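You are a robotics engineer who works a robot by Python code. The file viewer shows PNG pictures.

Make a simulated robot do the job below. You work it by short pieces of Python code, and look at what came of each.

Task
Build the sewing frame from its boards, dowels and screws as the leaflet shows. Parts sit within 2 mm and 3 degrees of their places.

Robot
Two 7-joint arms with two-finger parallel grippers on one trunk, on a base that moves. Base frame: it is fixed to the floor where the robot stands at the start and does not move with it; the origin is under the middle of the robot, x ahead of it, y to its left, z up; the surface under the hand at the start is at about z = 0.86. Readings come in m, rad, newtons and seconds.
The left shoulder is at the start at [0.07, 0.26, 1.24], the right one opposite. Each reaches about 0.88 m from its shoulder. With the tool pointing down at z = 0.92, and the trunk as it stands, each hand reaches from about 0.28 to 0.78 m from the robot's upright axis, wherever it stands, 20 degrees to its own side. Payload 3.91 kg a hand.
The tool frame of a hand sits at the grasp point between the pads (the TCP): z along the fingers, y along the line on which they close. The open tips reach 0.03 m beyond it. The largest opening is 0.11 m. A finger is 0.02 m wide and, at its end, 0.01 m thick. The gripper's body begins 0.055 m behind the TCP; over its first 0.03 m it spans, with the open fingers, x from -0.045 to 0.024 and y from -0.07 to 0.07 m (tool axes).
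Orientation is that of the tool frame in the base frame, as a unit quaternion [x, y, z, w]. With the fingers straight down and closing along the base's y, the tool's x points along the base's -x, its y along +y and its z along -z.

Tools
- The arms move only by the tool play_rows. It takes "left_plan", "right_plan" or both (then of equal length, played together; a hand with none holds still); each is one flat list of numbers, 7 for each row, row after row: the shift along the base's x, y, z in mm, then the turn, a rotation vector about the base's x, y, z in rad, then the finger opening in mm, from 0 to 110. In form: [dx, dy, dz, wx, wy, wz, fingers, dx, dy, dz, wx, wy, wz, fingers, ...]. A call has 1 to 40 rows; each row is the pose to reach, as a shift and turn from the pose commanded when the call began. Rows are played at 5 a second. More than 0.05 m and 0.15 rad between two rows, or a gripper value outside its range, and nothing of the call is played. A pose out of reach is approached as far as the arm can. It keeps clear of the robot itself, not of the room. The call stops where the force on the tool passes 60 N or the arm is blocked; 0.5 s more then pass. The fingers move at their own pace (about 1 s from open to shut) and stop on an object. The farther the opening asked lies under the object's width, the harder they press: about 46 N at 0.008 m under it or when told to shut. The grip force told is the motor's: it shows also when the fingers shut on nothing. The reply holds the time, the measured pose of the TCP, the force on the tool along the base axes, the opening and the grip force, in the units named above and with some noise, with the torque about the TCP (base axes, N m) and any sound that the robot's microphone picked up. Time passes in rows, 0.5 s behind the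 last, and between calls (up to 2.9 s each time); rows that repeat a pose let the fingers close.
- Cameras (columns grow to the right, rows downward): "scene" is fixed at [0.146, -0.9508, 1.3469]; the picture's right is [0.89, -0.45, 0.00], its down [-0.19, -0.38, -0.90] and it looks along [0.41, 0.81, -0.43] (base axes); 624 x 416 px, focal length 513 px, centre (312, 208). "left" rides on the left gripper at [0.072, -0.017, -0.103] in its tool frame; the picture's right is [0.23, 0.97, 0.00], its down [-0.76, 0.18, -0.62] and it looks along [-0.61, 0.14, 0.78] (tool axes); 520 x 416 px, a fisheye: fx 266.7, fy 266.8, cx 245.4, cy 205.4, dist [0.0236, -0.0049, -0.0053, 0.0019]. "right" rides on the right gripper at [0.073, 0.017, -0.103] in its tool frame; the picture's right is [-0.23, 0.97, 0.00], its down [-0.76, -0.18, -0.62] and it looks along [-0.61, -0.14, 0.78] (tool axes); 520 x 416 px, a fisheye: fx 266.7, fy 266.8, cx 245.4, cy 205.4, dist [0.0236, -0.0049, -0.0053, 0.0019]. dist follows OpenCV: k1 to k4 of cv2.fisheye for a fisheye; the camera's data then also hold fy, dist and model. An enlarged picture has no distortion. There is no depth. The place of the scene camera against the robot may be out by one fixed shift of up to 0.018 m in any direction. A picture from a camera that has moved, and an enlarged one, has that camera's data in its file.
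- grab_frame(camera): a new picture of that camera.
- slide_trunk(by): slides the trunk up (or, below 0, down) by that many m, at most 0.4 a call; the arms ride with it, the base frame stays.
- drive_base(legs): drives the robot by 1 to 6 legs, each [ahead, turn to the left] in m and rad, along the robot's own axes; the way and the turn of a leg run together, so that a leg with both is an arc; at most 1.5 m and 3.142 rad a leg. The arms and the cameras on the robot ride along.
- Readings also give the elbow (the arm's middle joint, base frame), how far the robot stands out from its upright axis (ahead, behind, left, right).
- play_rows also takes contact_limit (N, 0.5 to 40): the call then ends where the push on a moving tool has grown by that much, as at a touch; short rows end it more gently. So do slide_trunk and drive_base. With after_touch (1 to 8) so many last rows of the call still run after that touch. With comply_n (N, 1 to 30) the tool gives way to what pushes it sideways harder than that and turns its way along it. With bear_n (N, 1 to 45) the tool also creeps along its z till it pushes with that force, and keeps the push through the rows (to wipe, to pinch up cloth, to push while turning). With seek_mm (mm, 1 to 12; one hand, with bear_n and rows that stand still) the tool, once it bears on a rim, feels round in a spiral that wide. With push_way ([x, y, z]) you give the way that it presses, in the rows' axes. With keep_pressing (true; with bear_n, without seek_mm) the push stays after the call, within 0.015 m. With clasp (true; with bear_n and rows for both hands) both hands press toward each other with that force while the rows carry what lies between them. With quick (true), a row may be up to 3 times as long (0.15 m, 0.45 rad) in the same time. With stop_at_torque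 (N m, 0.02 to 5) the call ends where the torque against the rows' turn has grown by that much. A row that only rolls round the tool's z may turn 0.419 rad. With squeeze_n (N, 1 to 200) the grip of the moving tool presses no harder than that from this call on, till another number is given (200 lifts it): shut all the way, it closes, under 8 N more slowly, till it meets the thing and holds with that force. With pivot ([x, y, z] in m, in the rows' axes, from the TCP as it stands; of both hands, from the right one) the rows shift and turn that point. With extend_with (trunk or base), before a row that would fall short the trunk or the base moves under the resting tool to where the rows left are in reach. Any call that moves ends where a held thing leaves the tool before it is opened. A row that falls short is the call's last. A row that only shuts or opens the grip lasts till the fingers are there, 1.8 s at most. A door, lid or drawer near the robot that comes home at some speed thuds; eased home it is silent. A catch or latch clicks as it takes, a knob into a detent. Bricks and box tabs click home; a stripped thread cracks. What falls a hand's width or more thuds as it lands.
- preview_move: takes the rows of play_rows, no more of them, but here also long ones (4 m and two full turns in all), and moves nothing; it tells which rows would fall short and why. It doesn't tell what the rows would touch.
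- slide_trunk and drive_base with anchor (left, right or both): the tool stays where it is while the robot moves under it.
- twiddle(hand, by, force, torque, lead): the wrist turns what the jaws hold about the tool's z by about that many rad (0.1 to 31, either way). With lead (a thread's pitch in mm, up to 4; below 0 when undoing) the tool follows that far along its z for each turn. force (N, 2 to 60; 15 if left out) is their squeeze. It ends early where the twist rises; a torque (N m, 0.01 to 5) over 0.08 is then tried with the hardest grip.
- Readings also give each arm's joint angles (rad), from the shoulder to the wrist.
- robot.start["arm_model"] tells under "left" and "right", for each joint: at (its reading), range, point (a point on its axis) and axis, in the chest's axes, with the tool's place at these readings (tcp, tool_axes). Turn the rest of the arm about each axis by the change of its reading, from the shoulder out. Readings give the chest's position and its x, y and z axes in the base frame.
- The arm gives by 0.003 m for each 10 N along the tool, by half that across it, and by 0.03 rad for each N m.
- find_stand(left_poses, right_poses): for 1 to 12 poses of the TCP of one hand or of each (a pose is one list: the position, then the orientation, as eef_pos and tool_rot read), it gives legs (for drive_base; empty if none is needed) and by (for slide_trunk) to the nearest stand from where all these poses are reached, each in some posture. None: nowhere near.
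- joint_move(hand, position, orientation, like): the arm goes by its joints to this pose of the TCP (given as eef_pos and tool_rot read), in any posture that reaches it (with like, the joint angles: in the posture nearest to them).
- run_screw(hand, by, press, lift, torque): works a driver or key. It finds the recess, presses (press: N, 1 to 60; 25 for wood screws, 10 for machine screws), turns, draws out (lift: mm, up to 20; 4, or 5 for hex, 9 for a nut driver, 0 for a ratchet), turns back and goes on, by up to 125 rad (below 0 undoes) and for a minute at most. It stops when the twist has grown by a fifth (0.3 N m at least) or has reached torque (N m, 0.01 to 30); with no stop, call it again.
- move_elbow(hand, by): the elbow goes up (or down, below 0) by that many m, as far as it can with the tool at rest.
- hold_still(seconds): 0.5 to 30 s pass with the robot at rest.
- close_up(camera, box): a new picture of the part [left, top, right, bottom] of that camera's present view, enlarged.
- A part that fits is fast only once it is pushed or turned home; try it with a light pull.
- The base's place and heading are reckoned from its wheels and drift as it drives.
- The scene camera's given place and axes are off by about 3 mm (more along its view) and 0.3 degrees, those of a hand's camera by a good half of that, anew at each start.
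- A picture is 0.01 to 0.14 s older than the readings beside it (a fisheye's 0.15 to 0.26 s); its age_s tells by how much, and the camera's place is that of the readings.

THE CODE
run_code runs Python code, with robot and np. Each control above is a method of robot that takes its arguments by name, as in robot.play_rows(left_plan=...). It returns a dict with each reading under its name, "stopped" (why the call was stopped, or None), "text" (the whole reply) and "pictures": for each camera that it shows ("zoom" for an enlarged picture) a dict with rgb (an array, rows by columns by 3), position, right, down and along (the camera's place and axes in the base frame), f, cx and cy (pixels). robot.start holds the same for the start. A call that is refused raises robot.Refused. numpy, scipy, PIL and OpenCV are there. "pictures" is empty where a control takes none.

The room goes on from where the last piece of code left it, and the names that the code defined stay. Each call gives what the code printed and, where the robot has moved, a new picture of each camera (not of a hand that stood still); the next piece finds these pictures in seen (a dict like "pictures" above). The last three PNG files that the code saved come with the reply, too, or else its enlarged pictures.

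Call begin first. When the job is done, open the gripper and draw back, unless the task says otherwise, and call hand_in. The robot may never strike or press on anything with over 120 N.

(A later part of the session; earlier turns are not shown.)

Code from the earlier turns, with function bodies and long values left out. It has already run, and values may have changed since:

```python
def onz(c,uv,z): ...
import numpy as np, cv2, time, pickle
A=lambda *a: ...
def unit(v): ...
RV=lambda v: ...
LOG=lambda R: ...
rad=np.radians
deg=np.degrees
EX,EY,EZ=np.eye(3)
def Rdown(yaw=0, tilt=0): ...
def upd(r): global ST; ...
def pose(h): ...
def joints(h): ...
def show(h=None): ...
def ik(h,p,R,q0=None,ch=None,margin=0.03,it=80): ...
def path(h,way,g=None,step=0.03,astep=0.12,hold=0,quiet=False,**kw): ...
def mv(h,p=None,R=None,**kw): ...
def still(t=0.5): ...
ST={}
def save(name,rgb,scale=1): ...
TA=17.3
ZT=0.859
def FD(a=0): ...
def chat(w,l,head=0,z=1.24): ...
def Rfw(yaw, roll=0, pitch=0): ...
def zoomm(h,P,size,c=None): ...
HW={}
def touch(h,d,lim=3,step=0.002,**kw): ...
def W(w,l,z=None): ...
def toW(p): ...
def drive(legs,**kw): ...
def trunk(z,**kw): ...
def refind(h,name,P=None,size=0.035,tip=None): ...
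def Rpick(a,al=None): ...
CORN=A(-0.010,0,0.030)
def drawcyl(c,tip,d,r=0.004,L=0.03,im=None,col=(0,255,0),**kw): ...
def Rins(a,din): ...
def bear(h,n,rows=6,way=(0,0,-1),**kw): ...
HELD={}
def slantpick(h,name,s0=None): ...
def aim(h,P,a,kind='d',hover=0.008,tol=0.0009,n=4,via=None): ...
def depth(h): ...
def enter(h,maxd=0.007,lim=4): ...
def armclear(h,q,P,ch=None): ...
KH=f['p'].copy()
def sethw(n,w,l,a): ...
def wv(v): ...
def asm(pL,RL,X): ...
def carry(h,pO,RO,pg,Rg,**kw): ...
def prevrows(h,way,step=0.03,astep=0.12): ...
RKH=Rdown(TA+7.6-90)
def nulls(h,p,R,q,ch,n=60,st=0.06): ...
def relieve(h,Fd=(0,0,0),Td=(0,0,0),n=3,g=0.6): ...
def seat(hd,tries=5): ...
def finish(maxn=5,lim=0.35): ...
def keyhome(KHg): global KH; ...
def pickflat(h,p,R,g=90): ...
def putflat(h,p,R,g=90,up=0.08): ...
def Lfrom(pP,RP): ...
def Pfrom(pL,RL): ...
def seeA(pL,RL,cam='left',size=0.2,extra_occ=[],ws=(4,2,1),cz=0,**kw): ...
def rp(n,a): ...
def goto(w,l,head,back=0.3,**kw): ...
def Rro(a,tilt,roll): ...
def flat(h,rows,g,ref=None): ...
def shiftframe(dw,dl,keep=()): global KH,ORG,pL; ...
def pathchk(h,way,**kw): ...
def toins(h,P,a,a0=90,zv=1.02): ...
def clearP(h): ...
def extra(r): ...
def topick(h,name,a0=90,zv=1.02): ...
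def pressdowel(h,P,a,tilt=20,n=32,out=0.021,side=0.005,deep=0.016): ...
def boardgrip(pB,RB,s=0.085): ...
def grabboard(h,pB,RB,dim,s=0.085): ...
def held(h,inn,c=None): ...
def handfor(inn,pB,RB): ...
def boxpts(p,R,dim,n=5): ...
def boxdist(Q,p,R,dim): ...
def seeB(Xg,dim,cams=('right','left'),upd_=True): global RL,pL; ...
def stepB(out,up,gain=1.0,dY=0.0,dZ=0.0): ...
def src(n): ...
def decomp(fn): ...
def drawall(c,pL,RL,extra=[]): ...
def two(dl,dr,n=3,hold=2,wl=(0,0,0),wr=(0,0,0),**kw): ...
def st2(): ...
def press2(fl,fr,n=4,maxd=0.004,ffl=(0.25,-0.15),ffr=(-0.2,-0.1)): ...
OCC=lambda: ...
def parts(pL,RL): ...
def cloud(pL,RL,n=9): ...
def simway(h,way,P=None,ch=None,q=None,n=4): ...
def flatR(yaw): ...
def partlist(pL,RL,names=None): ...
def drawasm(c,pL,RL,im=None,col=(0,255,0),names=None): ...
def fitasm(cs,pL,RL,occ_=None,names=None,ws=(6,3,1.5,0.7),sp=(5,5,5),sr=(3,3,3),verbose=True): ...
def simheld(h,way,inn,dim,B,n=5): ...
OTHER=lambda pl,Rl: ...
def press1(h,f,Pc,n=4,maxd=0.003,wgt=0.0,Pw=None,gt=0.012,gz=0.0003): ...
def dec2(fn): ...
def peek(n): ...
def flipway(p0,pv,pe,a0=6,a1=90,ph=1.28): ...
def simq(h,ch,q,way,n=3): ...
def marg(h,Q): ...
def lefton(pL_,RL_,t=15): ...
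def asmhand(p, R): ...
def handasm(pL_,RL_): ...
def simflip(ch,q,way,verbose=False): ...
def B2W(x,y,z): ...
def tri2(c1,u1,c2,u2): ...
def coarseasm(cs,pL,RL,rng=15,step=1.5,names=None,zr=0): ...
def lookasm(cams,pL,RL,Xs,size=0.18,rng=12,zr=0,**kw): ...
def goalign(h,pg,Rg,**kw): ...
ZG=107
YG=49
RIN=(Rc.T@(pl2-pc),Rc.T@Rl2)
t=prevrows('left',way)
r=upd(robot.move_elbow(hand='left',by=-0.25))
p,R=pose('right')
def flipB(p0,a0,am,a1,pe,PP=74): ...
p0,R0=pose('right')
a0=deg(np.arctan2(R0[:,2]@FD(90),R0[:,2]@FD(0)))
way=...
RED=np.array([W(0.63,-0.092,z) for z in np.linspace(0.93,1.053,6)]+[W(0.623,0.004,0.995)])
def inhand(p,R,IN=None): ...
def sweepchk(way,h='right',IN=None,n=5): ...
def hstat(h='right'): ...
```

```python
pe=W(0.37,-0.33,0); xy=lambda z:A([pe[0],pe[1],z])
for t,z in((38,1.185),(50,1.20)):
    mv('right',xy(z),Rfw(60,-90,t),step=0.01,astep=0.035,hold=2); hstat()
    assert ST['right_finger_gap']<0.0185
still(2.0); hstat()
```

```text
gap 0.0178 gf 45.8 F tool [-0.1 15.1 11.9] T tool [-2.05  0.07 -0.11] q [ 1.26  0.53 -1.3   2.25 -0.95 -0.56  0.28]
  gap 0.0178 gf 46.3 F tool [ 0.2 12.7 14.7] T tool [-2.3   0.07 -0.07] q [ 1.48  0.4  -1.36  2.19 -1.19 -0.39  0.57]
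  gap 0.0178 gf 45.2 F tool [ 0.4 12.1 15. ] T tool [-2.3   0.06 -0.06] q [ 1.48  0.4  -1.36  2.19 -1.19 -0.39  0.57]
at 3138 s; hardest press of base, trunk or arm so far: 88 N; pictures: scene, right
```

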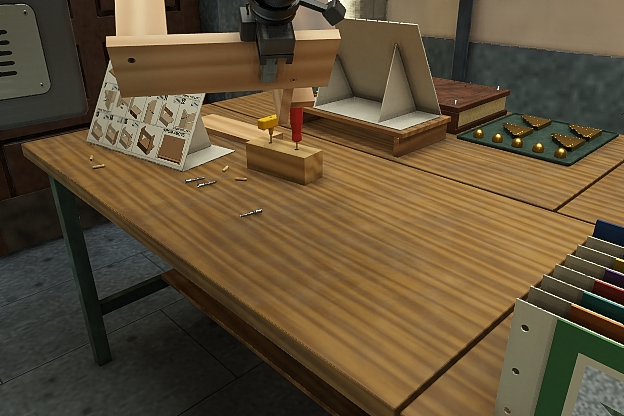

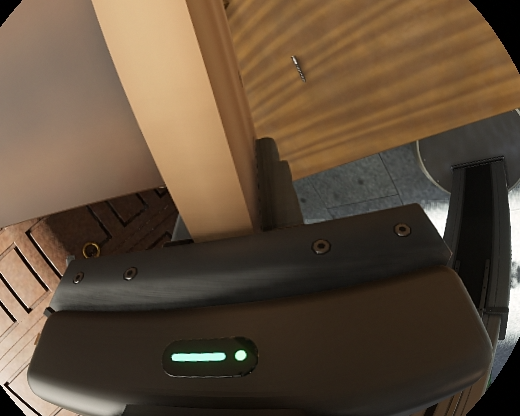

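```python
way=flipB(p0,a0,60,100,pe,PP=76)
t=prevrows('right',way[4:9]); print(t)
mv('right',way[4][0]+EZ*0.01,way[4][1],step=0.01,astep=0.04,hold=2); hstat(); assert ST['right_finger_gap']<0.0185
mv('right',way[5][0]+EZ*0.01,way[5][1],step=0.01,astep=0.05,hold=2); hstat(); assert ST['right_finger_gap']<0.0185
print(prevrows('right',way[6:9]))
```

```text
every row is in reach
  gap 0.0177 gf 46.0 F tool [-0.   4.7 18.6] T tool [-2.44  0.13 -0.05] q [ 1.89  0.18 -1.67  1.95 -1.22  0.12  0.72]
  gap 0.0177 gf 46.1 F tool [ 3.3  3.1 18.7] T tool [-2.38  0.22  0.42] q [ 1.91  0.2  -1.66  1.92 -1.21  0.19  1.3 ]
every row is in reach
at 3146 s; hardest press of base, trunk or arm so far: 88 N; pictures: scene, right
```

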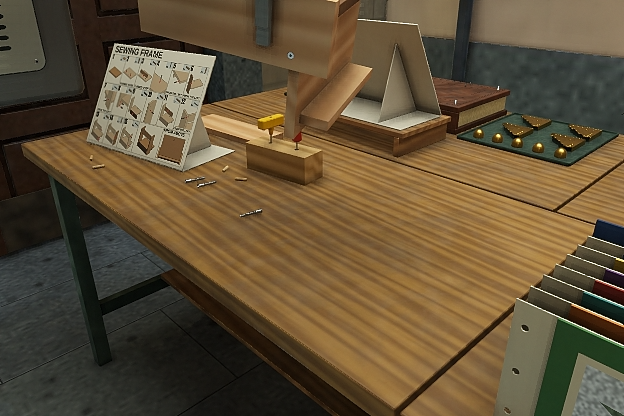

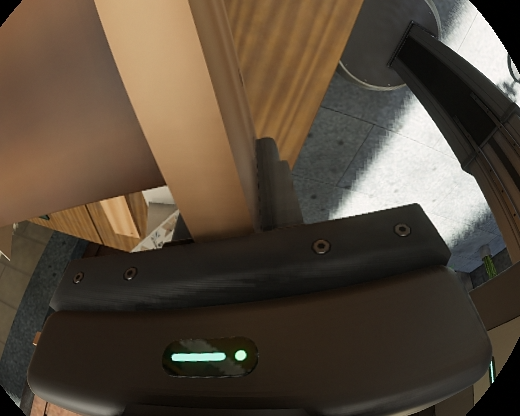

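```python
w2=[(xy(1.265),Rfw(80,-180,82)),(xy(1.265),Rfw(90,-225,81)),(xy(1.265),Rfw(102,-270,76))]
t=prevrows('right',w2+way[9:10]); print(t); simway('right',w2+way[9:]); sweepchk(w2+way[9:])
assert t.startswith('every')
for wp in w2:
    mv('right',*wp,step=0.01,astep=0.05,hold=2); hstat(); assert ST['right_finger_gap']<0.0185
print(prevrows('right',way[9:]))
```

```text
every row is in reach
   [ 0.37  -0.33   1.265] q [ 1.91  0.13 -1.64  1.83 -1.32  0.28  1.87] err 0.000 clear 9
   [ 0.37  -0.33   1.265] q [ 1.87  0.15 -1.58  1.81 -1.37  0.28  2.45] err 0.000 clear 9
   [ 0.37  -0.33   1.265] q [ 1.77  0.19 -1.46  1.79 -1.42  0.27  2.97] err 0.000 clear 9
   [ 0.37 -0.33  1.28] q [ 1.56  0.43 -1.29  1.9  -1.16  0.28  2.93] err 0.000 clear 9
   [ 0.37 -0.33  1.28] q [ 1.34  0.56 -1.18  1.92 -0.92  0.34  2.81] err 0.000 clear 9
   [ 0.37 -0.33  1.26] q [ 1.1   0.6  -1.12  1.88 -0.69  0.45  2.67] err 0.000 clear 9
   [ 0.37 -0.33  1.2 ] q [ 0.9   0.58 -1.14  1.74 -0.54  0.61  2.47] err 0.000 clear 9
red 0.16 arm 0.25 low 1.06
red 0.21 arm 0.38 low 1.03
red 0.21 arm 0.36 low 1.00
red 0.23 arm 0.34 low 0.93
red 0.24 arm 0.32 low 0.92
red 0.23 arm 0.29 low 0.91
red 0.20 arm 0.29 low 0.89
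  gap 0.018 gf 46.0 F tool [ 3.  -0.2 19.2] T tool [-2.3   0.19  0.33] q [ 1.96  0.13 -1.72  1.84 -1.24  0.3   1.88]
  gap 0.018 gf 46.0 F tool [ 2.5 -2.3 18.9] T tool [-2.16  0.17  0.3 ] q [ 1.95  0.15 -1.69  1.82 -1.24  0.34  2.46]
  gap 0.018 gf 46.1 F tool [-0.1 -4.5 18.4] T tool [-2.06  0.13  0.05] q [ 1.88  0.2  -1.61  1.8  -1.26  0.34  3.  ]
every row is in reach
at 3160 s; hardest press of base, trunk or arm so far: 88 N; pictures: scene, right
```

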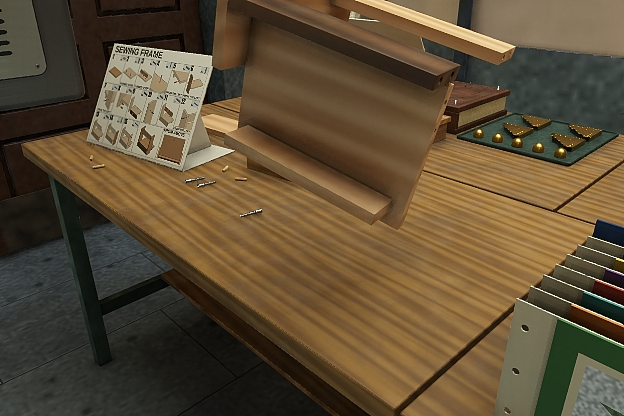

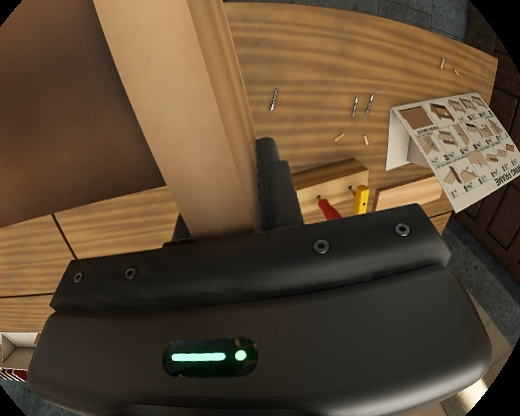

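```python
for wp in way[9:12]+[(xy(1.22),Rfw(95,90,0))]:
    mv('right',*wp,step=0.01,astep=0.045,hold=2); hstat(); assert ST['right_finger_gap']<0.0185
pl,Rl=held('right',RIN); print(toW(pl),wv(Rl[:,0]),wv(Rl[:,1]))
save('b.png',drawasm(zoomm('scene',asm(pl,Rl,(160,90,150)),0.26),pl,Rl),1.5)
```

```text
gap 0.0179 gf 45.9 F tool [ -0.3 -12.5  15.1] T tool [-1.26  0.03  0.06] q [ 1.73  0.45 -1.48  1.9  -0.98  0.37  3.  ]
  gap 0.0179 gf 45.7 F tool [ -0.  -17.    9.6] T tool [-0.41  0.07  0.12] q [ 1.49  0.6  -1.37  1.95 -0.73  0.38  2.9 ]
  gap 0.0179 gf 45.8 F tool [ -0.  -19.1   4.4] T tool [0.3  0.03 0.09] q [ 1.24  0.65 -1.32  1.91 -0.5   0.46  2.76]
  gap 0.0179 gf 45.9 F tool [ -0.4 -19.4  -0.2] T tool [0.82 0.   0.05] q [ 1.04  0.66 -1.33  1.88 -0.28  0.48  2.65]
[ 0.4263 -0.3176  1.2207] [ 0.0023 -0.0046 -1.    ] [-0.1044  0.9945 -0.0048]
at 3174 s; hardest press of base, trunk or arm so far: 88 N; pictures: scene, right, b.png
```

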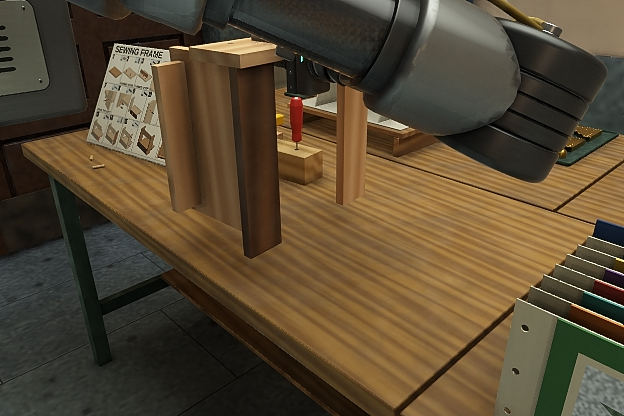

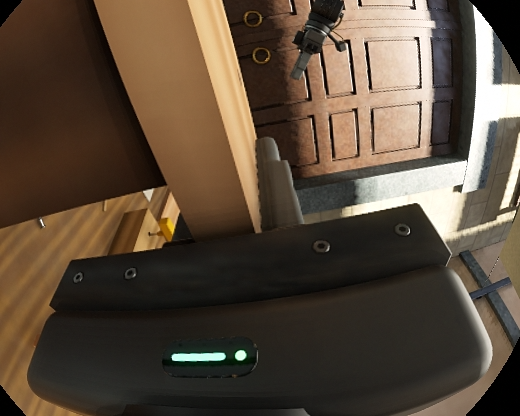

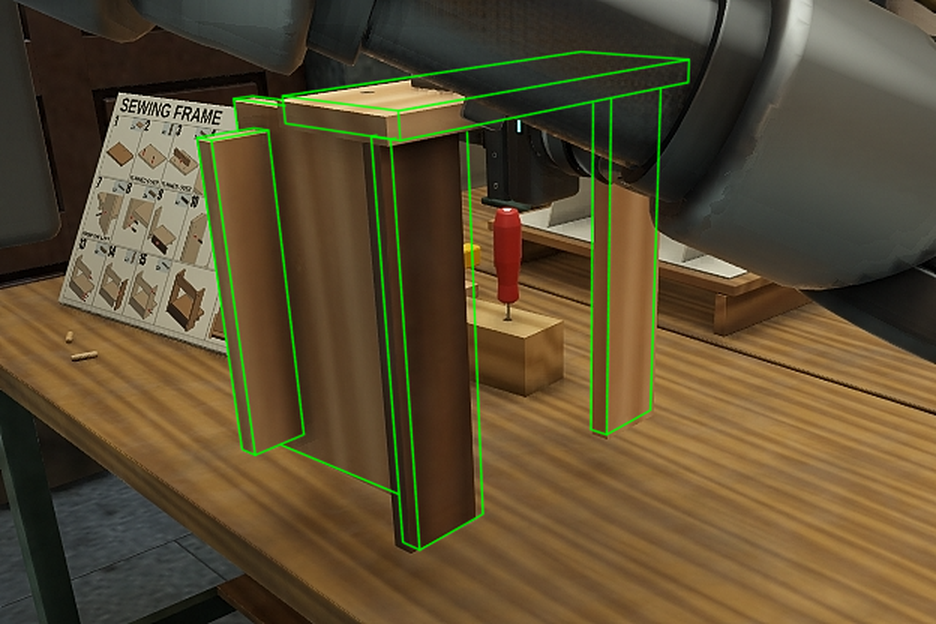

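```python
def bestq(h,p,R,ch,seeds):
    o=[]
    for s in seeds:
        q,e=ik(h,p,R,A(s),ch)
        if e<0.001:
            N=nulls(h,p,R,q,ch,25,0.1); m=[marg(h,x) for x in N]; i=int(np.argmax(m)); o.append((round(m[i],2),N[i].round(1)))
    return max(o,key=lambda x:x[0]) if o else None
SL=[[1.9,0.2,-1.9,1.4,-1.2,0.4,0.5],[1.0,0.5,-1.5,1.9,-0.3,-0.5,-1.5],[0.3,0.5,-0.9,2.0,0.5,-0.8,-0.5]]
for b in [(-0.06,-0.30,-15,1.42),(-0.07,-0.36,-8,1.42),(-0.091,-0.305,-2.7,1.40)]:
    ch=chat(*b); print(b)
    for n in('s4','s5'):
        o=HW[n]; Rp=Rpick(o['a']); print('  ',n,bestq('left',o['p']-FD(o['a'])*0.013-Rp@CORN,Rp,ch,SL))
    print('   key',bestq('left',KH+EZ*0.06,RKH,ch,SL))
    print('   drive',bestq('left',W(0.565,-0.315,1.335),Rdown(TA+180),ch,SL[:1]))
    print('   hold',bestq('right',W(0.37,-0.33,1.168),Rfw(100,90,0),ch,[joints('right')]))
```

```text
(-0.06, -0.3, -15, 1.42)
   s4 (0.68, array([ 0. ,  1.1, -1.3,  1.8,  0.8, -0.6, -2.1]))
   s5 (0.77, array([ 0.1,  1.2, -1.4,  1.7,  0.7, -0.4, -1.9]))
   key (0.46, array([ 1.5,  0.7, -2.1,  1. , -1. ,  0.2,  0.8]))
   drive (0.29, array([ 2.2,  0.1, -2.3,  1.3, -1.2,  0.8, -0.2]))
   hold (0.64, array([ 1. ,  0.3, -1.3,  1.6, -0.6,  0.7,  2.4]))
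(-0.07, -0.36, -8, 1.42)
   s4 (0.8, array([ 0.5,  1.1, -1.7,  1.7,  0.6, -0.6, -1.8]))
   s5 (0.91, array([ 0.4,  1.2, -1.7,  1.6,  0.5, -0.3, -1.8]))
   key (0.39, array([ 0.8,  0.3,  0.3,  0.7, -0.9, -1.6, -0.9]))
   drive (0.25, array([ 2.2,  0. , -2.3,  1.2, -1.2,  0.8, -0.4]))
   hold (0.63, array([ 0.9,  0.3, -1.2,  1.6, -0.6,  0.5,  2.4]))
(-0.091, -0.305, -2.7, 1.4)
   s4 (0.75, array([ 0.7,  1. , -1.8,  1.8,  0.5, -0.7, -1.8]))
   s5 (0.82, array([ 0.7,  1.1, -1.7,  1.7,  0.4, -0.5, -1.8]))
   key (0.37, array([ 0.9,  0.1,  0.1,  0.7,  0. , -1.6, -1.5]))
   drive None
   hold (0.65, array([ 0.8,  0.5, -0.9,  1.7, -0.8,  0.6,  2.3]))
at 3174 s; hardest press of base, trunk or arm so far: 88 N; pictures: none, as the robot has not moved
```

```python
drive([(0.031,0),(0,rad(-12.3))],anchor='right'); trunk(1.42,anchor='right'); hstat()
pl,Rl=held('right',RIN)
Y_=FD(100); Rg_=np.c_[-EZ,Y_,np.cross(-EZ,Y_)]
pg_=W(0.375,-0.325,1.168+0.012)-Rg_@A([0,YG-56.5,ZG-165])*0.001
print('corners',[toW(asm(pg_,Rg_,X)).round(3) for X in[(318,9,0),(318,242,52),(318,30,320),(0,29.4,302)]])
pl,Rl=carry('right',pl,Rl,pg_,Rg_,step=0.008,astep=0.03,hold=2); print(toW(pl),wv(Rl[:,0]))
r=touch('right',(0,0,-0.025),5,step=0.001); print(r['stopped']); hstat(); st2()
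```

```text
drive  (array([-0.0647, -0.2995]), -15.02, 1.3992)
trunk  1.42
  gap 0.0179 gf 46.4 F tool [  0.1 -19.3   0.3] T tool [ 0.83 -0.03  0.08] q [ 1.09  0.41 -1.47  1.73 -0.28  0.56  2.6 ]
corners [array([ 0.277, -0.383,  0.871]), array([ 0.287, -0.144,  0.871]), array([ 0.588, -0.307,  0.871]), array([ 0.57 , -0.31 ,  1.189])]
[ 0.4331 -0.3074  1.1805] [ 0.0006 -0.0036 -1.    ]
stopped in row 16 (right hand): the force on the tool changed by as much as was asked; the commanded pose now lies on the row's line, as far along as the tool got
  gap 0.0179 gf 45.8 F tool [ -0.6 -10.2  -0.7] T tool [1.05 0.06 0.09] q [ 1.06  0.34 -1.53  1.56 -0.3   0.71  2.5 ]
   l [0.5342 0.176  1.372 ] F [ 0.2 -0.2  0.2] T [0.   0.01 0.  ]   r [ 0.3756 -0.3268  1.168 ] F [  0.7  -0.6 -10.2] T [-1.05 -0.08  0.06]
at 3187 s; hardest press of base, trunk or arm so far: 88 N; pictures: scene, right, left
```

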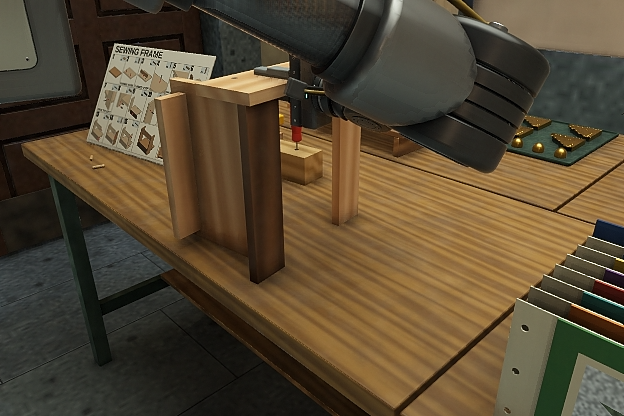

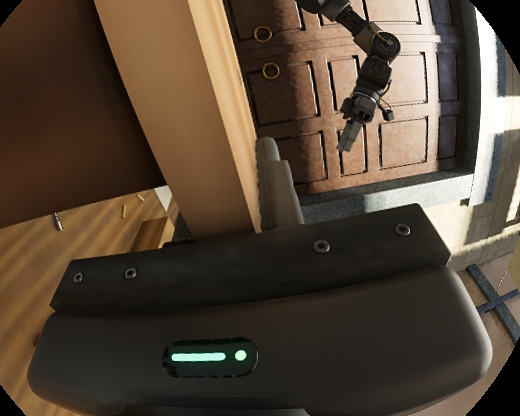

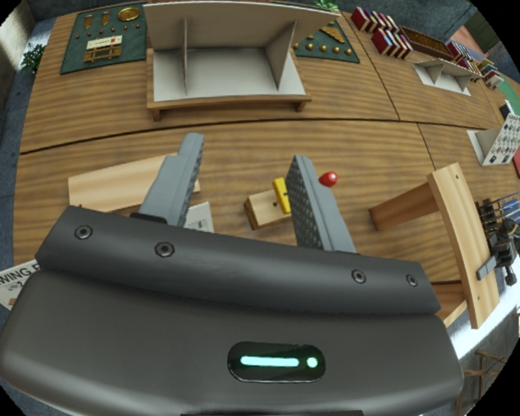

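```python
relieve('right',(0,0,4),(0,0,0),n=7); hstat()
pL,RL=held('right',RIN); print(toW(pL),wv(RL[:,0]))
o=HW['s4']; Rp=Rpick(o['a']); ph=o['p']-FD(o['a'])*0.05+EZ*0.042-Rp@CORN
print(toW(ph)); show('left')
way=[(W(0.46,0.05,1.25),Rp)]
print(prevrows('left',way+[(ph+EZ*0.06,Rp),(ph,Rp),(ph-EZ*0.04+FD(-6)*0.035,Rp)])); simway('left',way+[(ph+EZ*0.06,Rp),(ph,Rp),(ph-EZ*0.04+FD(-6)*0.035,Rp)],cloud(pL,RL))
```

```text
strain [  0.7  -0.2 -13.6] [-0.53 -0.16  0.12]
  strain [  1.5   0.4 -11.1] [-0.22 -0.15  0.11]
  strain [ 1.6  0.1 -3.6] [ 0.53  0.54 -0.28]
  strain [ 0.7 -0.7 -0.1] [-1.06 -0.35 -0.13]
  strain [ 2.4  2.3 -3.2] [-0.08 -0.07  0.27]
  strain [ 1.6  1.7 -2.5] [-0.41 -0.2   0.08]
  strain [-0.1 -0.4 -1.1] [ 0.25  0.11 -0.02]
  gap 0.0179 gf 46.6 F tool [-0.3  4.4 -0.4] T tool [-0.01 -0.1   0.09] q [ 1.06  0.34 -1.52  1.55 -0.31  0.72  2.49]
[ 0.4306 -0.3085  1.168 ] [-0.001 -0.001 -1.   ]
[0.3738 0.033  0.9319]
left p [0.4464 0.3426 1.3726] z [ 0.818 -0.014 -0.575] x [ 0.575 -0.011  0.818] F [0.2, 0.2, 0.1] T [0.0, 0.02, -0.01] gap 0.0501 gf 0.0 q [ 2.34  1.76 -1.71  1.91 -1.24 -0.03 -1.47]
every row is in reach
   [0.46 0.05 1.25] q [-0.13  2.16 -0.55  2.48 -0.   -0.7  -0.97] err 0.004 clear 0.228
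   [0.374 0.033 0.992] q [-0.08  1.27 -1.24  2.22  0.96 -0.75 -2.26] err 0.005 clear 0.139
   [0.374 0.033 0.932] q [-0.07  1.16 -1.26  2.02  0.9  -0.67 -2.19] err 0.000 clear 0.139
   [0.409 0.029 0.892] q [ 0.01  1.08 -1.25  1.83  0.73 -0.63 -2.06] err 0.000 clear 0.132
at 3196 s; hardest press of base, trunk or arm so far: 88 N; pictures: scene
```

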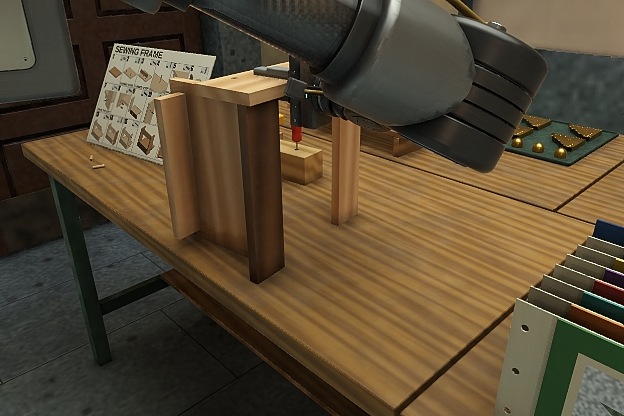

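```python
r=upd(robot.move_elbow(hand='left',by=-0.35)); print(extra(r)); show('left'); print(toW(A(ST['left_elbow'])))
way=[(W(0.50,0.06,1.22),Rp),(ph+EZ*0.12+FD(0)*0.03,Rp),(ph,Rp)]
t=prevrows('left',way+[(ph-EZ*0.04+FD(-6)*0.035,Rp)]); print(t); simway('left',way,cloud(pL,RL))
assert t.startswith('every')
path('left',way,g=20,hold=1); still(0.6)
z=zoomm('left',o['p'],0.06)
o2=refind('left','s4',tip=-6,size=0.042)
save('a.png',drawcyl(z,o2['p']+o2['d']*0.025,o2['d'],0.0035,0.05),1.2); show('left')
```

```text
left hand out of reach, approached as far as the arm can: row 1
left p [0.4478 0.3427 1.3732] z [ 0.818 -0.016 -0.575] x [ 0.575 -0.01   0.818] F [-0.5, -0.3, 1.9] T [-0.01, 0.0, -0.03] gap 0.0501 gf 0.0 q [ 2.83  1.79 -2.06  1.9  -1.4  -0.08 -1.5 ]
[0.1675 0.2943 1.3634]
every row is in reach
   [0.5  0.06 1.22] q [ 2.55  1.68 -2.53  2.35 -0.97 -0.68 -0.95] err 0.000 clear 0.225
   [0.404 0.033 1.052] q [ 1.13  1.33 -2.53  2.34  1.12 -0.85 -2.13] err 0.000 clear 0.137
   [0.374 0.033 0.932] q [ 0.78  1.04 -2.52  1.98  1.39 -0.8  -2.03] err 0.000 clear 0.137
s4 [0.4567 0.0247 0.863 ] -5.0 0.22
left p [0.3419 0.1598 0.9314] z [ 0.751  0.152 -0.642] x [0.63  0.124 0.767] F [0.9, 0.5, -0.2] T [0.01, -0.03, -0.01] gap 0.02 gf 0.1 q [ 0.51  1.14 -2.06  1.99  1.17 -0.74 -2.08]
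at 3203 s; hardest press of base, trunk or arm so far: 88 N; pictures: scene, left, a.png
```

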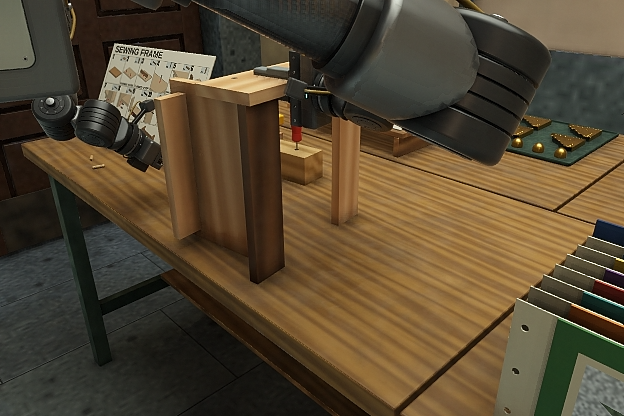

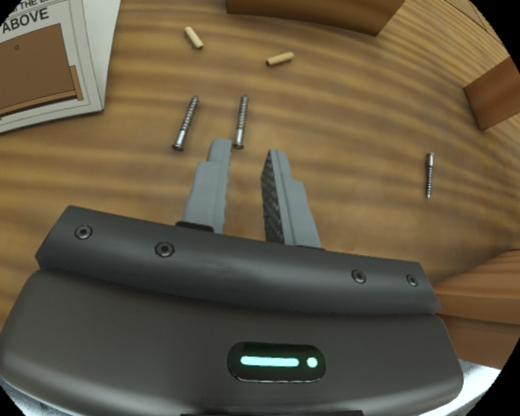

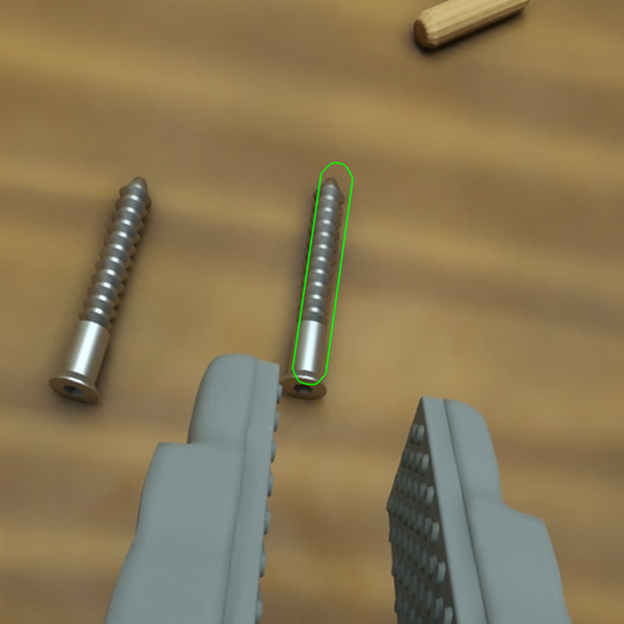

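```python
tp=onz(z,(333/1.2,178/1.2),ZT+0.0033); hp=onz(z,(303/1.2,386/1.2),ZT+0.005)
d=tp-hp; d[2]=0; print(toW(tp),toW(hp),np.linalg.norm(d)); d=unit(d); a=deg(np.arctan2(d@FD(90),d@FD(0)))
m=toW((tp+hp)/2); sethw('s4',m[0],m[1],a); print(a)
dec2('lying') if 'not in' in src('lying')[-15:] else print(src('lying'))
```

```text
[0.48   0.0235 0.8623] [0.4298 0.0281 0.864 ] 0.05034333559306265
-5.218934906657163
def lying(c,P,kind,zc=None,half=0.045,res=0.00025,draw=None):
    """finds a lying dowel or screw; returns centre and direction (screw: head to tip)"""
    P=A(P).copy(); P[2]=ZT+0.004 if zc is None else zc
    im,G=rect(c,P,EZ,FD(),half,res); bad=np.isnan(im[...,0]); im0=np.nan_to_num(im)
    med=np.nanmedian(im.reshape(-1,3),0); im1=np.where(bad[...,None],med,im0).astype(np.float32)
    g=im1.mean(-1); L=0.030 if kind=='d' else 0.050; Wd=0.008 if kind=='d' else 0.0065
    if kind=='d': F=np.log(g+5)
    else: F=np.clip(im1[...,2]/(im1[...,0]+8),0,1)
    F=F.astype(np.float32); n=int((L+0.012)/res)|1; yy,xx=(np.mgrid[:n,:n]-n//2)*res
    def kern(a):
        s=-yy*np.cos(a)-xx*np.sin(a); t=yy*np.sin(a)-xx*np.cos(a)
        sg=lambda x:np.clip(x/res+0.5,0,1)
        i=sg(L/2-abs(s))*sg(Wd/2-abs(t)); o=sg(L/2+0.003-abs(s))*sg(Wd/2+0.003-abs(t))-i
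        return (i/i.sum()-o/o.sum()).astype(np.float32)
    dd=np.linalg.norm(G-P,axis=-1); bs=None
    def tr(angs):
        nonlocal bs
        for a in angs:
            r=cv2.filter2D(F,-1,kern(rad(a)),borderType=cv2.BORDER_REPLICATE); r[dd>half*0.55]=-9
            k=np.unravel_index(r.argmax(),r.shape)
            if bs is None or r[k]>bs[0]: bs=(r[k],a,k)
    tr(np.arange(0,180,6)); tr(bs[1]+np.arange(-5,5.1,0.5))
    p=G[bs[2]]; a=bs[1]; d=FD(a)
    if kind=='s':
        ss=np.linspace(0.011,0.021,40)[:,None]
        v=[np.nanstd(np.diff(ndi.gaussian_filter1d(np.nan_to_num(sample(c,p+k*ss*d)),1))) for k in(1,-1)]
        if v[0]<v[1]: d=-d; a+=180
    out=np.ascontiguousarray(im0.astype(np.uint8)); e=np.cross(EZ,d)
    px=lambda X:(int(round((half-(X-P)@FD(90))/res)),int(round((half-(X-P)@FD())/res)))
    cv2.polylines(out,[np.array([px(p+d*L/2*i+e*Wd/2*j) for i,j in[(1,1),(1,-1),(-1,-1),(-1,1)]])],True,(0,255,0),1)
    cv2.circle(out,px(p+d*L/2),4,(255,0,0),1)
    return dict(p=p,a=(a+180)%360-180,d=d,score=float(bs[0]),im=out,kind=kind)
at 3203 s; hardest press of base, trunk or arm so far: 88 N; pictures: none, as the robot has not moved
```

```python
im=slantpick('left','s4'); save('a.png',im,1.3); show('left'); print(HELD['left'])
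```

```text
kept old place
  off along 1.8 side 0.9
  kept old place
  off along -1.8 side 0.5
  kept old place
  off along 1.9 side -0.3
  corner z 0.8606 s 12.7
  gap 0.0053
left p [0.3897 0.1717 0.9462] z [ 0.751  0.157 -0.642] x [0.627 0.135 0.767] F [-0.5, 0.0, 0.1] T [-0.03, -0.02, -0.01] gap 0.0053 gf 45.9 q [ 0.63  1.19 -2.    1.98  0.92 -0.78 -1.93]
{'name': 's4', 'd': array([0.6183, 0.    , 0.786 ]), 'tip': array([0.0153, 0.    , 0.0552]), 'L': 0.05, 's': np.float64(0.014524462422368933)}
at 3217 s; hardest press of base, trunk or arm so far: 88 N; pictures: scene, left, a.png
```

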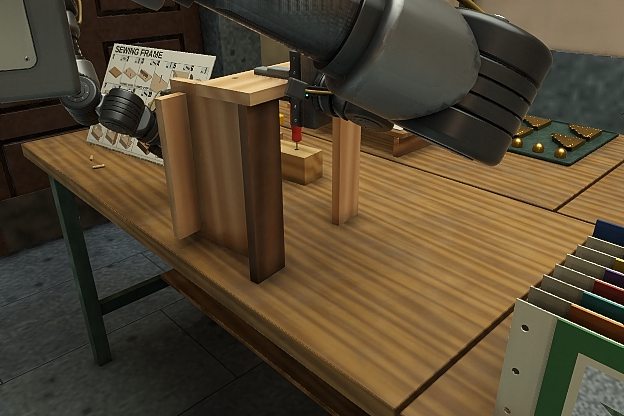

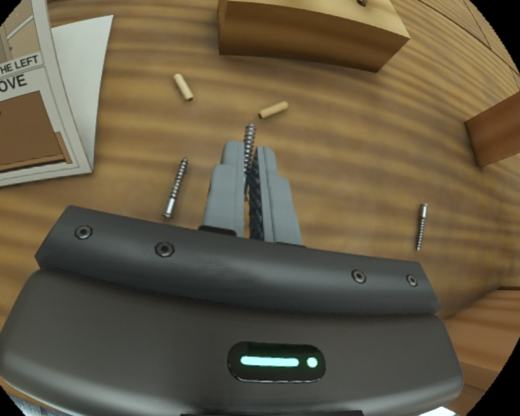

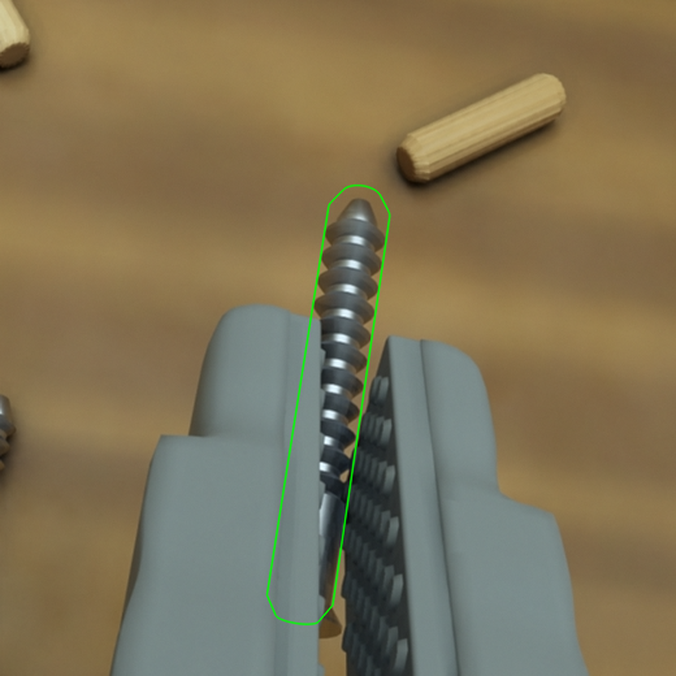

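```python
H=HELD['left']; Ph=asm(pL,RL,(0,29.4,302)); print(toW(Ph))
def overway(a,Ph,zv=1.31):
    R=Rins(a,H['d']); pe=Ph+EZ*0.05-R@H['tip']
    return [(W(0.46,0.03,1.08),Rpick(-5)),(W(0.50,0.02,1.22),Rro(-15,48,-150)),(W(0.52,-0.02,zv),Rro(-30,45,-100)),(W(0.53,-0.12,zv),Rro(-45,42,-50)),(A([pe[0],pe[1],zv]),R),(pe,R)]
for a in(-50,-70):
    way=overway(a,Ph); print(a,prevrows('left',way+[(way[-1][0]-EZ*0.075,way[-1][1])])[:300]); simway('left',way+[(way[-1][0]-EZ*0.075,way[-1][1])],cloud(pL,RL))
```

```text
[ 0.5703 -0.3113  1.1769]
-50 left hand would fall short: row 27, 28, 29, 30, 31, 32, 33, 34, 35, 36, 37, 38, 39, 40 (row 27: joint 2, 7 at its end (1 is at the shoulder); short by 0.005 m and 0.052 rad; another posture of the arm reaches the last pose; with extend_with the robot looks for a place from which the rows are in reac
   [0.46 0.03 1.08] q [ 0.96  1.47 -1.89  2.3   0.37 -0.93 -1.7 ] err 0.000 clear 0.133
   [0.5  0.02 1.22] q [ 1.42  1.57 -1.48  2.37 -0.86 -0.59 -1.52] err 0.000 clear 0.148
   [ 0.52 -0.02  1.31] q [ 1.64  1.44 -1.28  2.27 -1.18 -0.18 -2.42] err 0.000 clear 0.224
   [ 0.53 -0.12  1.31] q [ 2.55  0.89 -2.54  2.28 -0.69 -0.2  -2.97] err 0.042 clear 0.24
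   [ 0.556 -0.294  1.31 ] q [ 2.44  0.03 -2.54  2.23 -0.68 -0.54 -2.97] err 0.110 clear 0.162
   [ 0.556 -0.294  1.28 ] q [ 2.35  0.03 -2.54  2.23 -0.72 -0.62 -2.97] err 0.109 clear 0.134
   [ 0.556 -0.294  1.205] q [ 2.14  0.02 -2.54  2.2  -0.82 -0.78 -2.97] err 0.106 clear 0.065
-70 left hand would fall short: row 27, 28, 29, 30, 31, 32, 33, 34, 35, 36, 37, 38, 39, 40 (row 27: joint 2, 7 at its end (1 is at the shoulder); short by 0.005 m and 0.052 rad; another posture of the arm reaches the last pose; with extend_with the robot looks for a place from which the rows are in reac
   [0.46 0.03 1.08] q [ 0.96  1.47 -1.89  2.3   0.37 -0.93 -1.7 ] err 0.000 clear 0.133
   [0.5  0.02 1.22] q [ 1.42  1.57 -1.48  2.37 -0.86 -0.59 -1.52] err 0.000 clear 0.148
   [ 0.52 -0.02  1.31] q [ 1.64  1.44 -1.28  2.27 -1.18 -0.18 -2.42] err 0.000 clear 0.224
   [ 0.53 -0.12  1.31] q [ 2.55  0.89 -2.54  2.28 -0.69 -0.2  -2.97] err 0.042 clear 0.24
   [ 0.563 -0.291  1.31 ] q [ 2.08  0.28 -2.06  2.46 -1.44 -0.89 -2.97] err 0.162 clear 0.136
   [ 0.563 -0.291  1.28 ] q [ 2.02  0.25 -2.12  2.44 -1.44 -0.96 -2.97] err 0.161 clear 0.111
   [ 0.563 -0.291  1.205] q [ 1.88  0.19 -2.25  2.37 -1.44 -1.12 -2.97] err 0.158 clear 0.049
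at 3217 s; hardest press of base, trunk or arm so far: 88 N; pictures: scene
```

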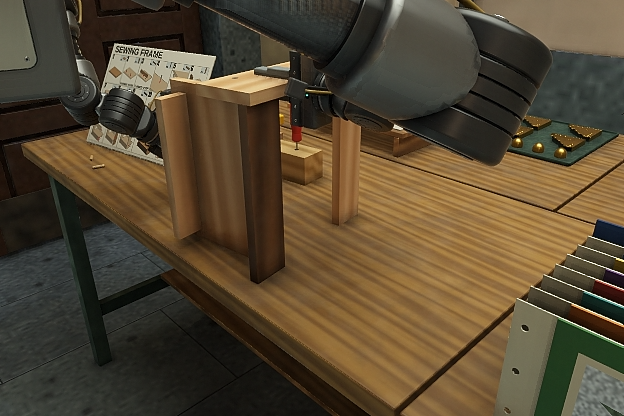

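```python
def overway(a,Ph,zv=1.31):
    R=Rins(a,H['d']); pe=Ph+EZ*0.05-R@H['tip']
    return [(W(0.46,0.03,1.08),Rpick(-5)),(W(0.50,0.02,1.22),Rro(-15,48,150)),(W(0.52,-0.02,zv),Rro(-30,45,100)),(W(0.53,-0.12,zv),Rro(-45,42,50)),(A([pe[0],pe[1],zv]),R),(pe,R)]
a=-60
way=overway(a,Ph); t=prevrows('left',way+[(way[-1][0]-EZ*0.075,way[-1][1])]); print(t[:300]); simway('left',way+[(way[-1][0]-EZ*0.075,way[-1][1])],cloud(pL,RL))
assert t.startswith('every')
path('left',way,hold=1); still(0.6); show()
pL,RL=lookasm(['left'],pL,RL,[(0,40,290)],size=0.07,rng=8,names=['L'],sr=(0.3,0.3,2))
```

```text
every row is in reach
   [0.46 0.03 1.08] q [ 0.96  1.47 -1.89  2.3   0.37 -0.93 -1.7 ] err 0.000 clear 0.133
   [0.5  0.02 1.22] q [ 1.43  1.57 -1.48  2.37 -0.86 -0.59 -0.48] err 0.000 clear 0.148
   [ 0.52 -0.02  1.31] q [ 1.65  1.44 -1.29  2.27 -1.18 -0.18  0.38] err 0.000 clear 0.226
   [ 0.53 -0.12  1.31] q [ 1.65  1.19 -1.29  2.19 -1.2  -0.11  1.19] err 0.000 clear 0.248
   [ 0.559 -0.292  1.31 ] q [ 1.65  0.71 -1.31  1.86 -1.24 -0.1   1.94] err 0.000 clear 0.19
   [ 0.559 -0.292  1.28 ] q [ 1.59  0.72 -1.32  1.88 -1.19 -0.15  1.91] err 0.000 clear 0.16
   [ 0.559 -0.292  1.205] q [ 1.44  0.74 -1.37  1.87 -1.06 -0.26  1.81] err 0.000 clear 0.086
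left p [ 0.6154 -0.0949  1.2809] z [ 0.455 -0.423 -0.784] x [-0.578  0.529 -0.621] F [0.0, 0.2, -0.7] T [-0.01, -0.01, -0.01] gap 0.0053 gf 46.1 q [ 1.61  0.73 -1.33  1.87 -1.18 -0.13  1.91]
right p [ 0.4475 -0.1837  1.1692] z [-0.446  0.895  0.   ] x [-0.895 -0.446  0.   ] F [-0.5, -0.2, -10.0] T [-0.19, 0.04, 0.04] gap 0.0179 gf 45.8 q [ 1.1   0.35 -1.58  1.57 -0.23  0.71  2.55]
  coarse [ 4.2 -5.   0. ]
  asm shift [ 0.1  0.8 -0.6] turn [-0.03 -0.13 -1.04] L:63/63 | L [ 0.435  -0.3127  1.1674] X [ 0.001 -0.002 -1.   ] Y [-0.156  0.988 -0.002]
at 3224 s; hardest press of base, trunk or arm so far: 88 N; pictures: scene, left, a.png
```

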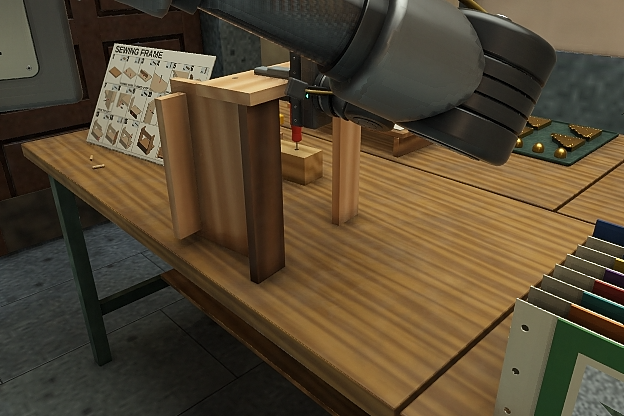

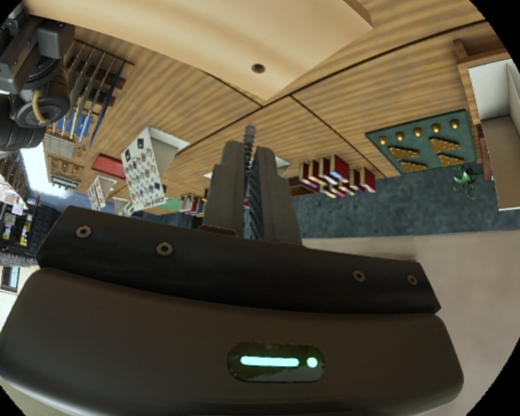

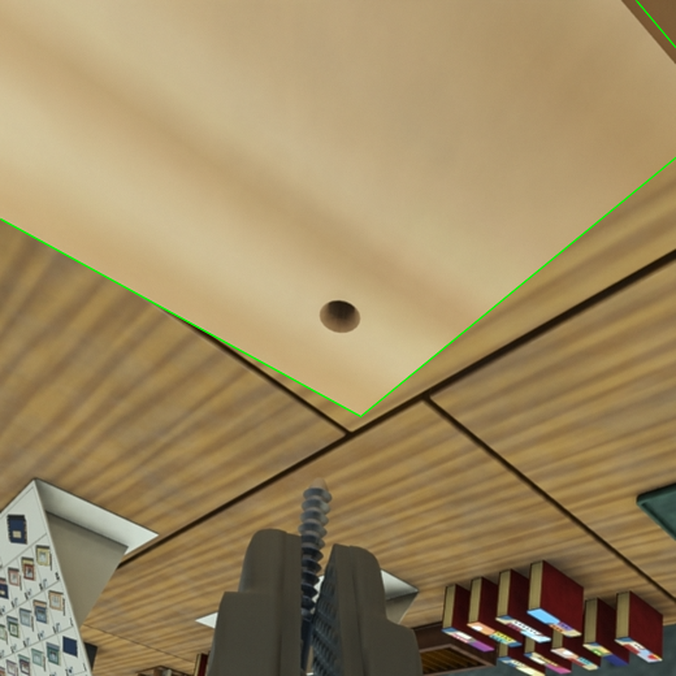

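```python
relieve('right',(0,0,3),(0,0,0),n=4)
Ph=asm(pL,RL,(0,29.4,302))
im=aim('left',Ph,a,kind='c',tol=0.0006,n=6); save('a.png',im,1.3); st2()
```

```text
strain [ -0.5  -0.8 -12.9] [-0.93 -0.36 -0.05]
  strain [ 1.7  0.3 -2.9] [ 0.05  0.13 -0.05]
  strain [ 2.2  0.4 -0.6] [-1.05 -0.48  0.23]
  strain [-0.4  0.1 -4. ] [ 0.84  0.39 -0.09]
  hole-tip [ -0.3  -0.9 -11.9] dia 10.80 sc 0.99 z 1.176
  hole-tip [-0.3 -0.8 -9.3] dia 10.92 sc 0.99 z 1.1766
  hole-tip [ 0.   0.2 -8.8] dia 10.76 sc 0.99 z 1.1757
   l [ 0.5633 -0.2996  1.238 ] F [0.1 0.  0.2] T [0.01 0.06 0.  ]   r [ 0.3751 -0.3268  1.1691] F [-0.9 -0.2  0.7] T [-1.02 -0.2   0.18]
at 3235 s; hardest press of base, trunk or arm so far: 88 N; pictures: scene, left, a.png
```

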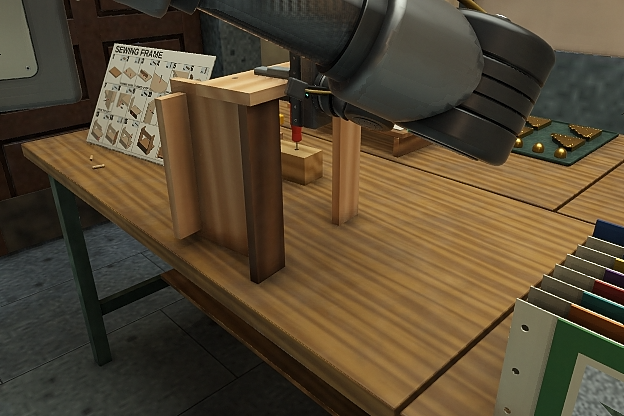

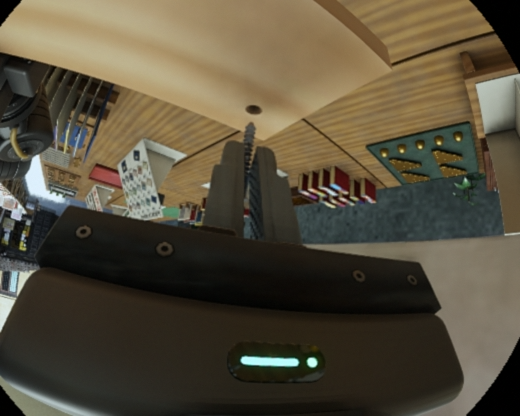

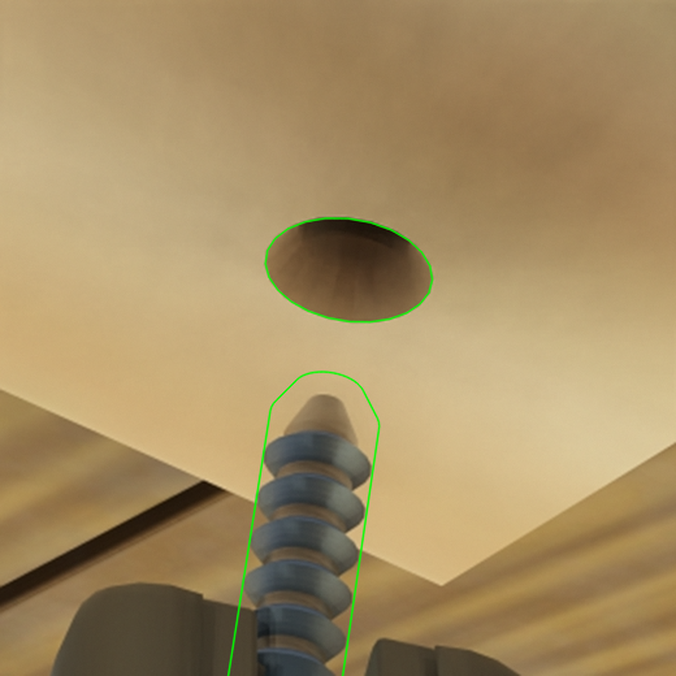

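```python
d=enter('left',0.023,3); st2()
save('a.png',zoomm('left',H['hole']+EZ*0.008,0.022)['rgb'],1.2)
```

```text
touch True depth 11.7 [0.16, 0.22, -0.49]
   l [ 0.5629 -0.2993  1.2175] F [ 0.2  0.2 -0.5] T [-0.02 -0.    0.03]   r [ 0.3752 -0.3268  1.1691] F [-1.9  0.2 -8. ] T [-0.48  0.01  0.09]
at 3241 s; hardest press of base, trunk or arm so far: 88 N; pictures: scene, left, a.png
```

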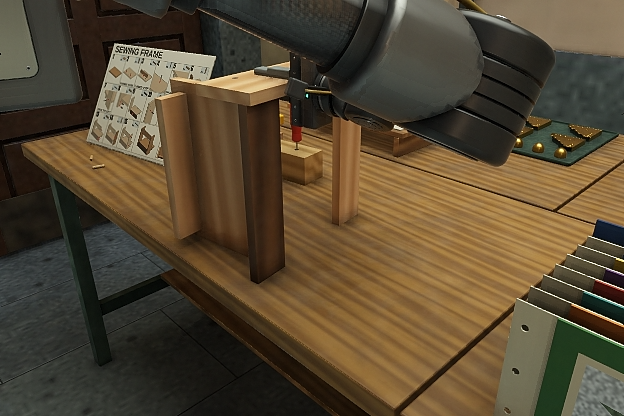

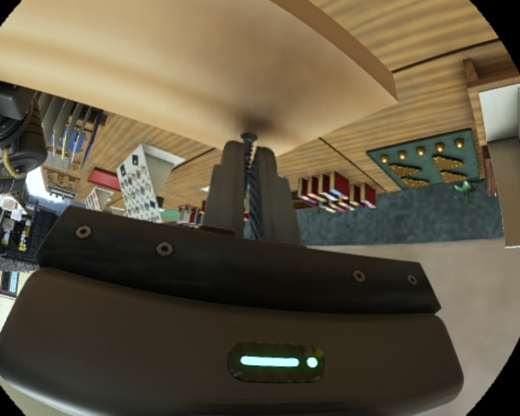

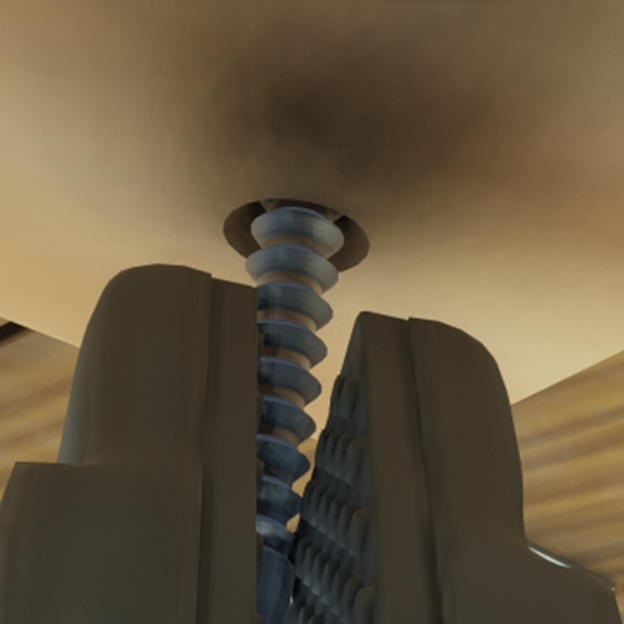

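```python
r=bear('right',10,8,keep_pressing=True); st2()
for i in range(3): still(1.5); st2()
show('right')
bear('left',4.5,10); print('depth',depth('left')); st2()
```

```text
l [ 0.5641 -0.2994  1.2173] F [ 1.9  0.3 -0.5] T [ 0.04 -0.12  0.08]   r [ 0.3755 -0.3271  1.1692] F [-2.6 -0.6 -9.2] T [-1.68  0.06  0.12]
   l [ 0.5641 -0.2994  1.2173] F [ 2.5  0.1 -0.2] T [ 0.   -0.09  0.03]   r [ 0.3755 -0.3271  1.1692] F [-3.1 -1.  -9.2] T [-0.26 -0.    0.22]
   l [ 0.5641 -0.2994  1.2172] F [2.4 0.5 0.1] T [ 0.03 -0.05  0.03]   r [ 0.3756 -0.3271  1.1692] F [-2.9 -1.1 -9.4] T [-0.32  0.08 -0.17]
   l [ 0.564  -0.2993  1.2172] F [ 2.2  0.4 -0.1] T [ 0.01 -0.16  0.08]   r [ 0.3755 -0.3269  1.1691] F [-3.  -0.9 -9. ] T [-2.31 -0.21  0.13]
right p [ 0.4479 -0.1835  1.1691] z [-0.443  0.896  0.001] x [-0.896 -0.443 -0.   ] F [-2.2, -3.0, -4.5] T [-2.14, -0.9, 0.13] gap 0.018 gf 46.3 q [ 1.1   0.35 -1.58  1.57 -0.24  0.71  2.54]
depth 20.297956299285104
   l [ 0.563  -0.3017  1.2089] F [3.1 0.5 1.6] T [ 0.03 -0.08  0.04]   r [ 0.3755 -0.327   1.1691] F [-2.7 -1.4 -6.9] T [-0.82 -0.11 -0.31]
at 3249 s; hardest press of base, trunk or arm so far: 88 N; pictures: scene, left
```

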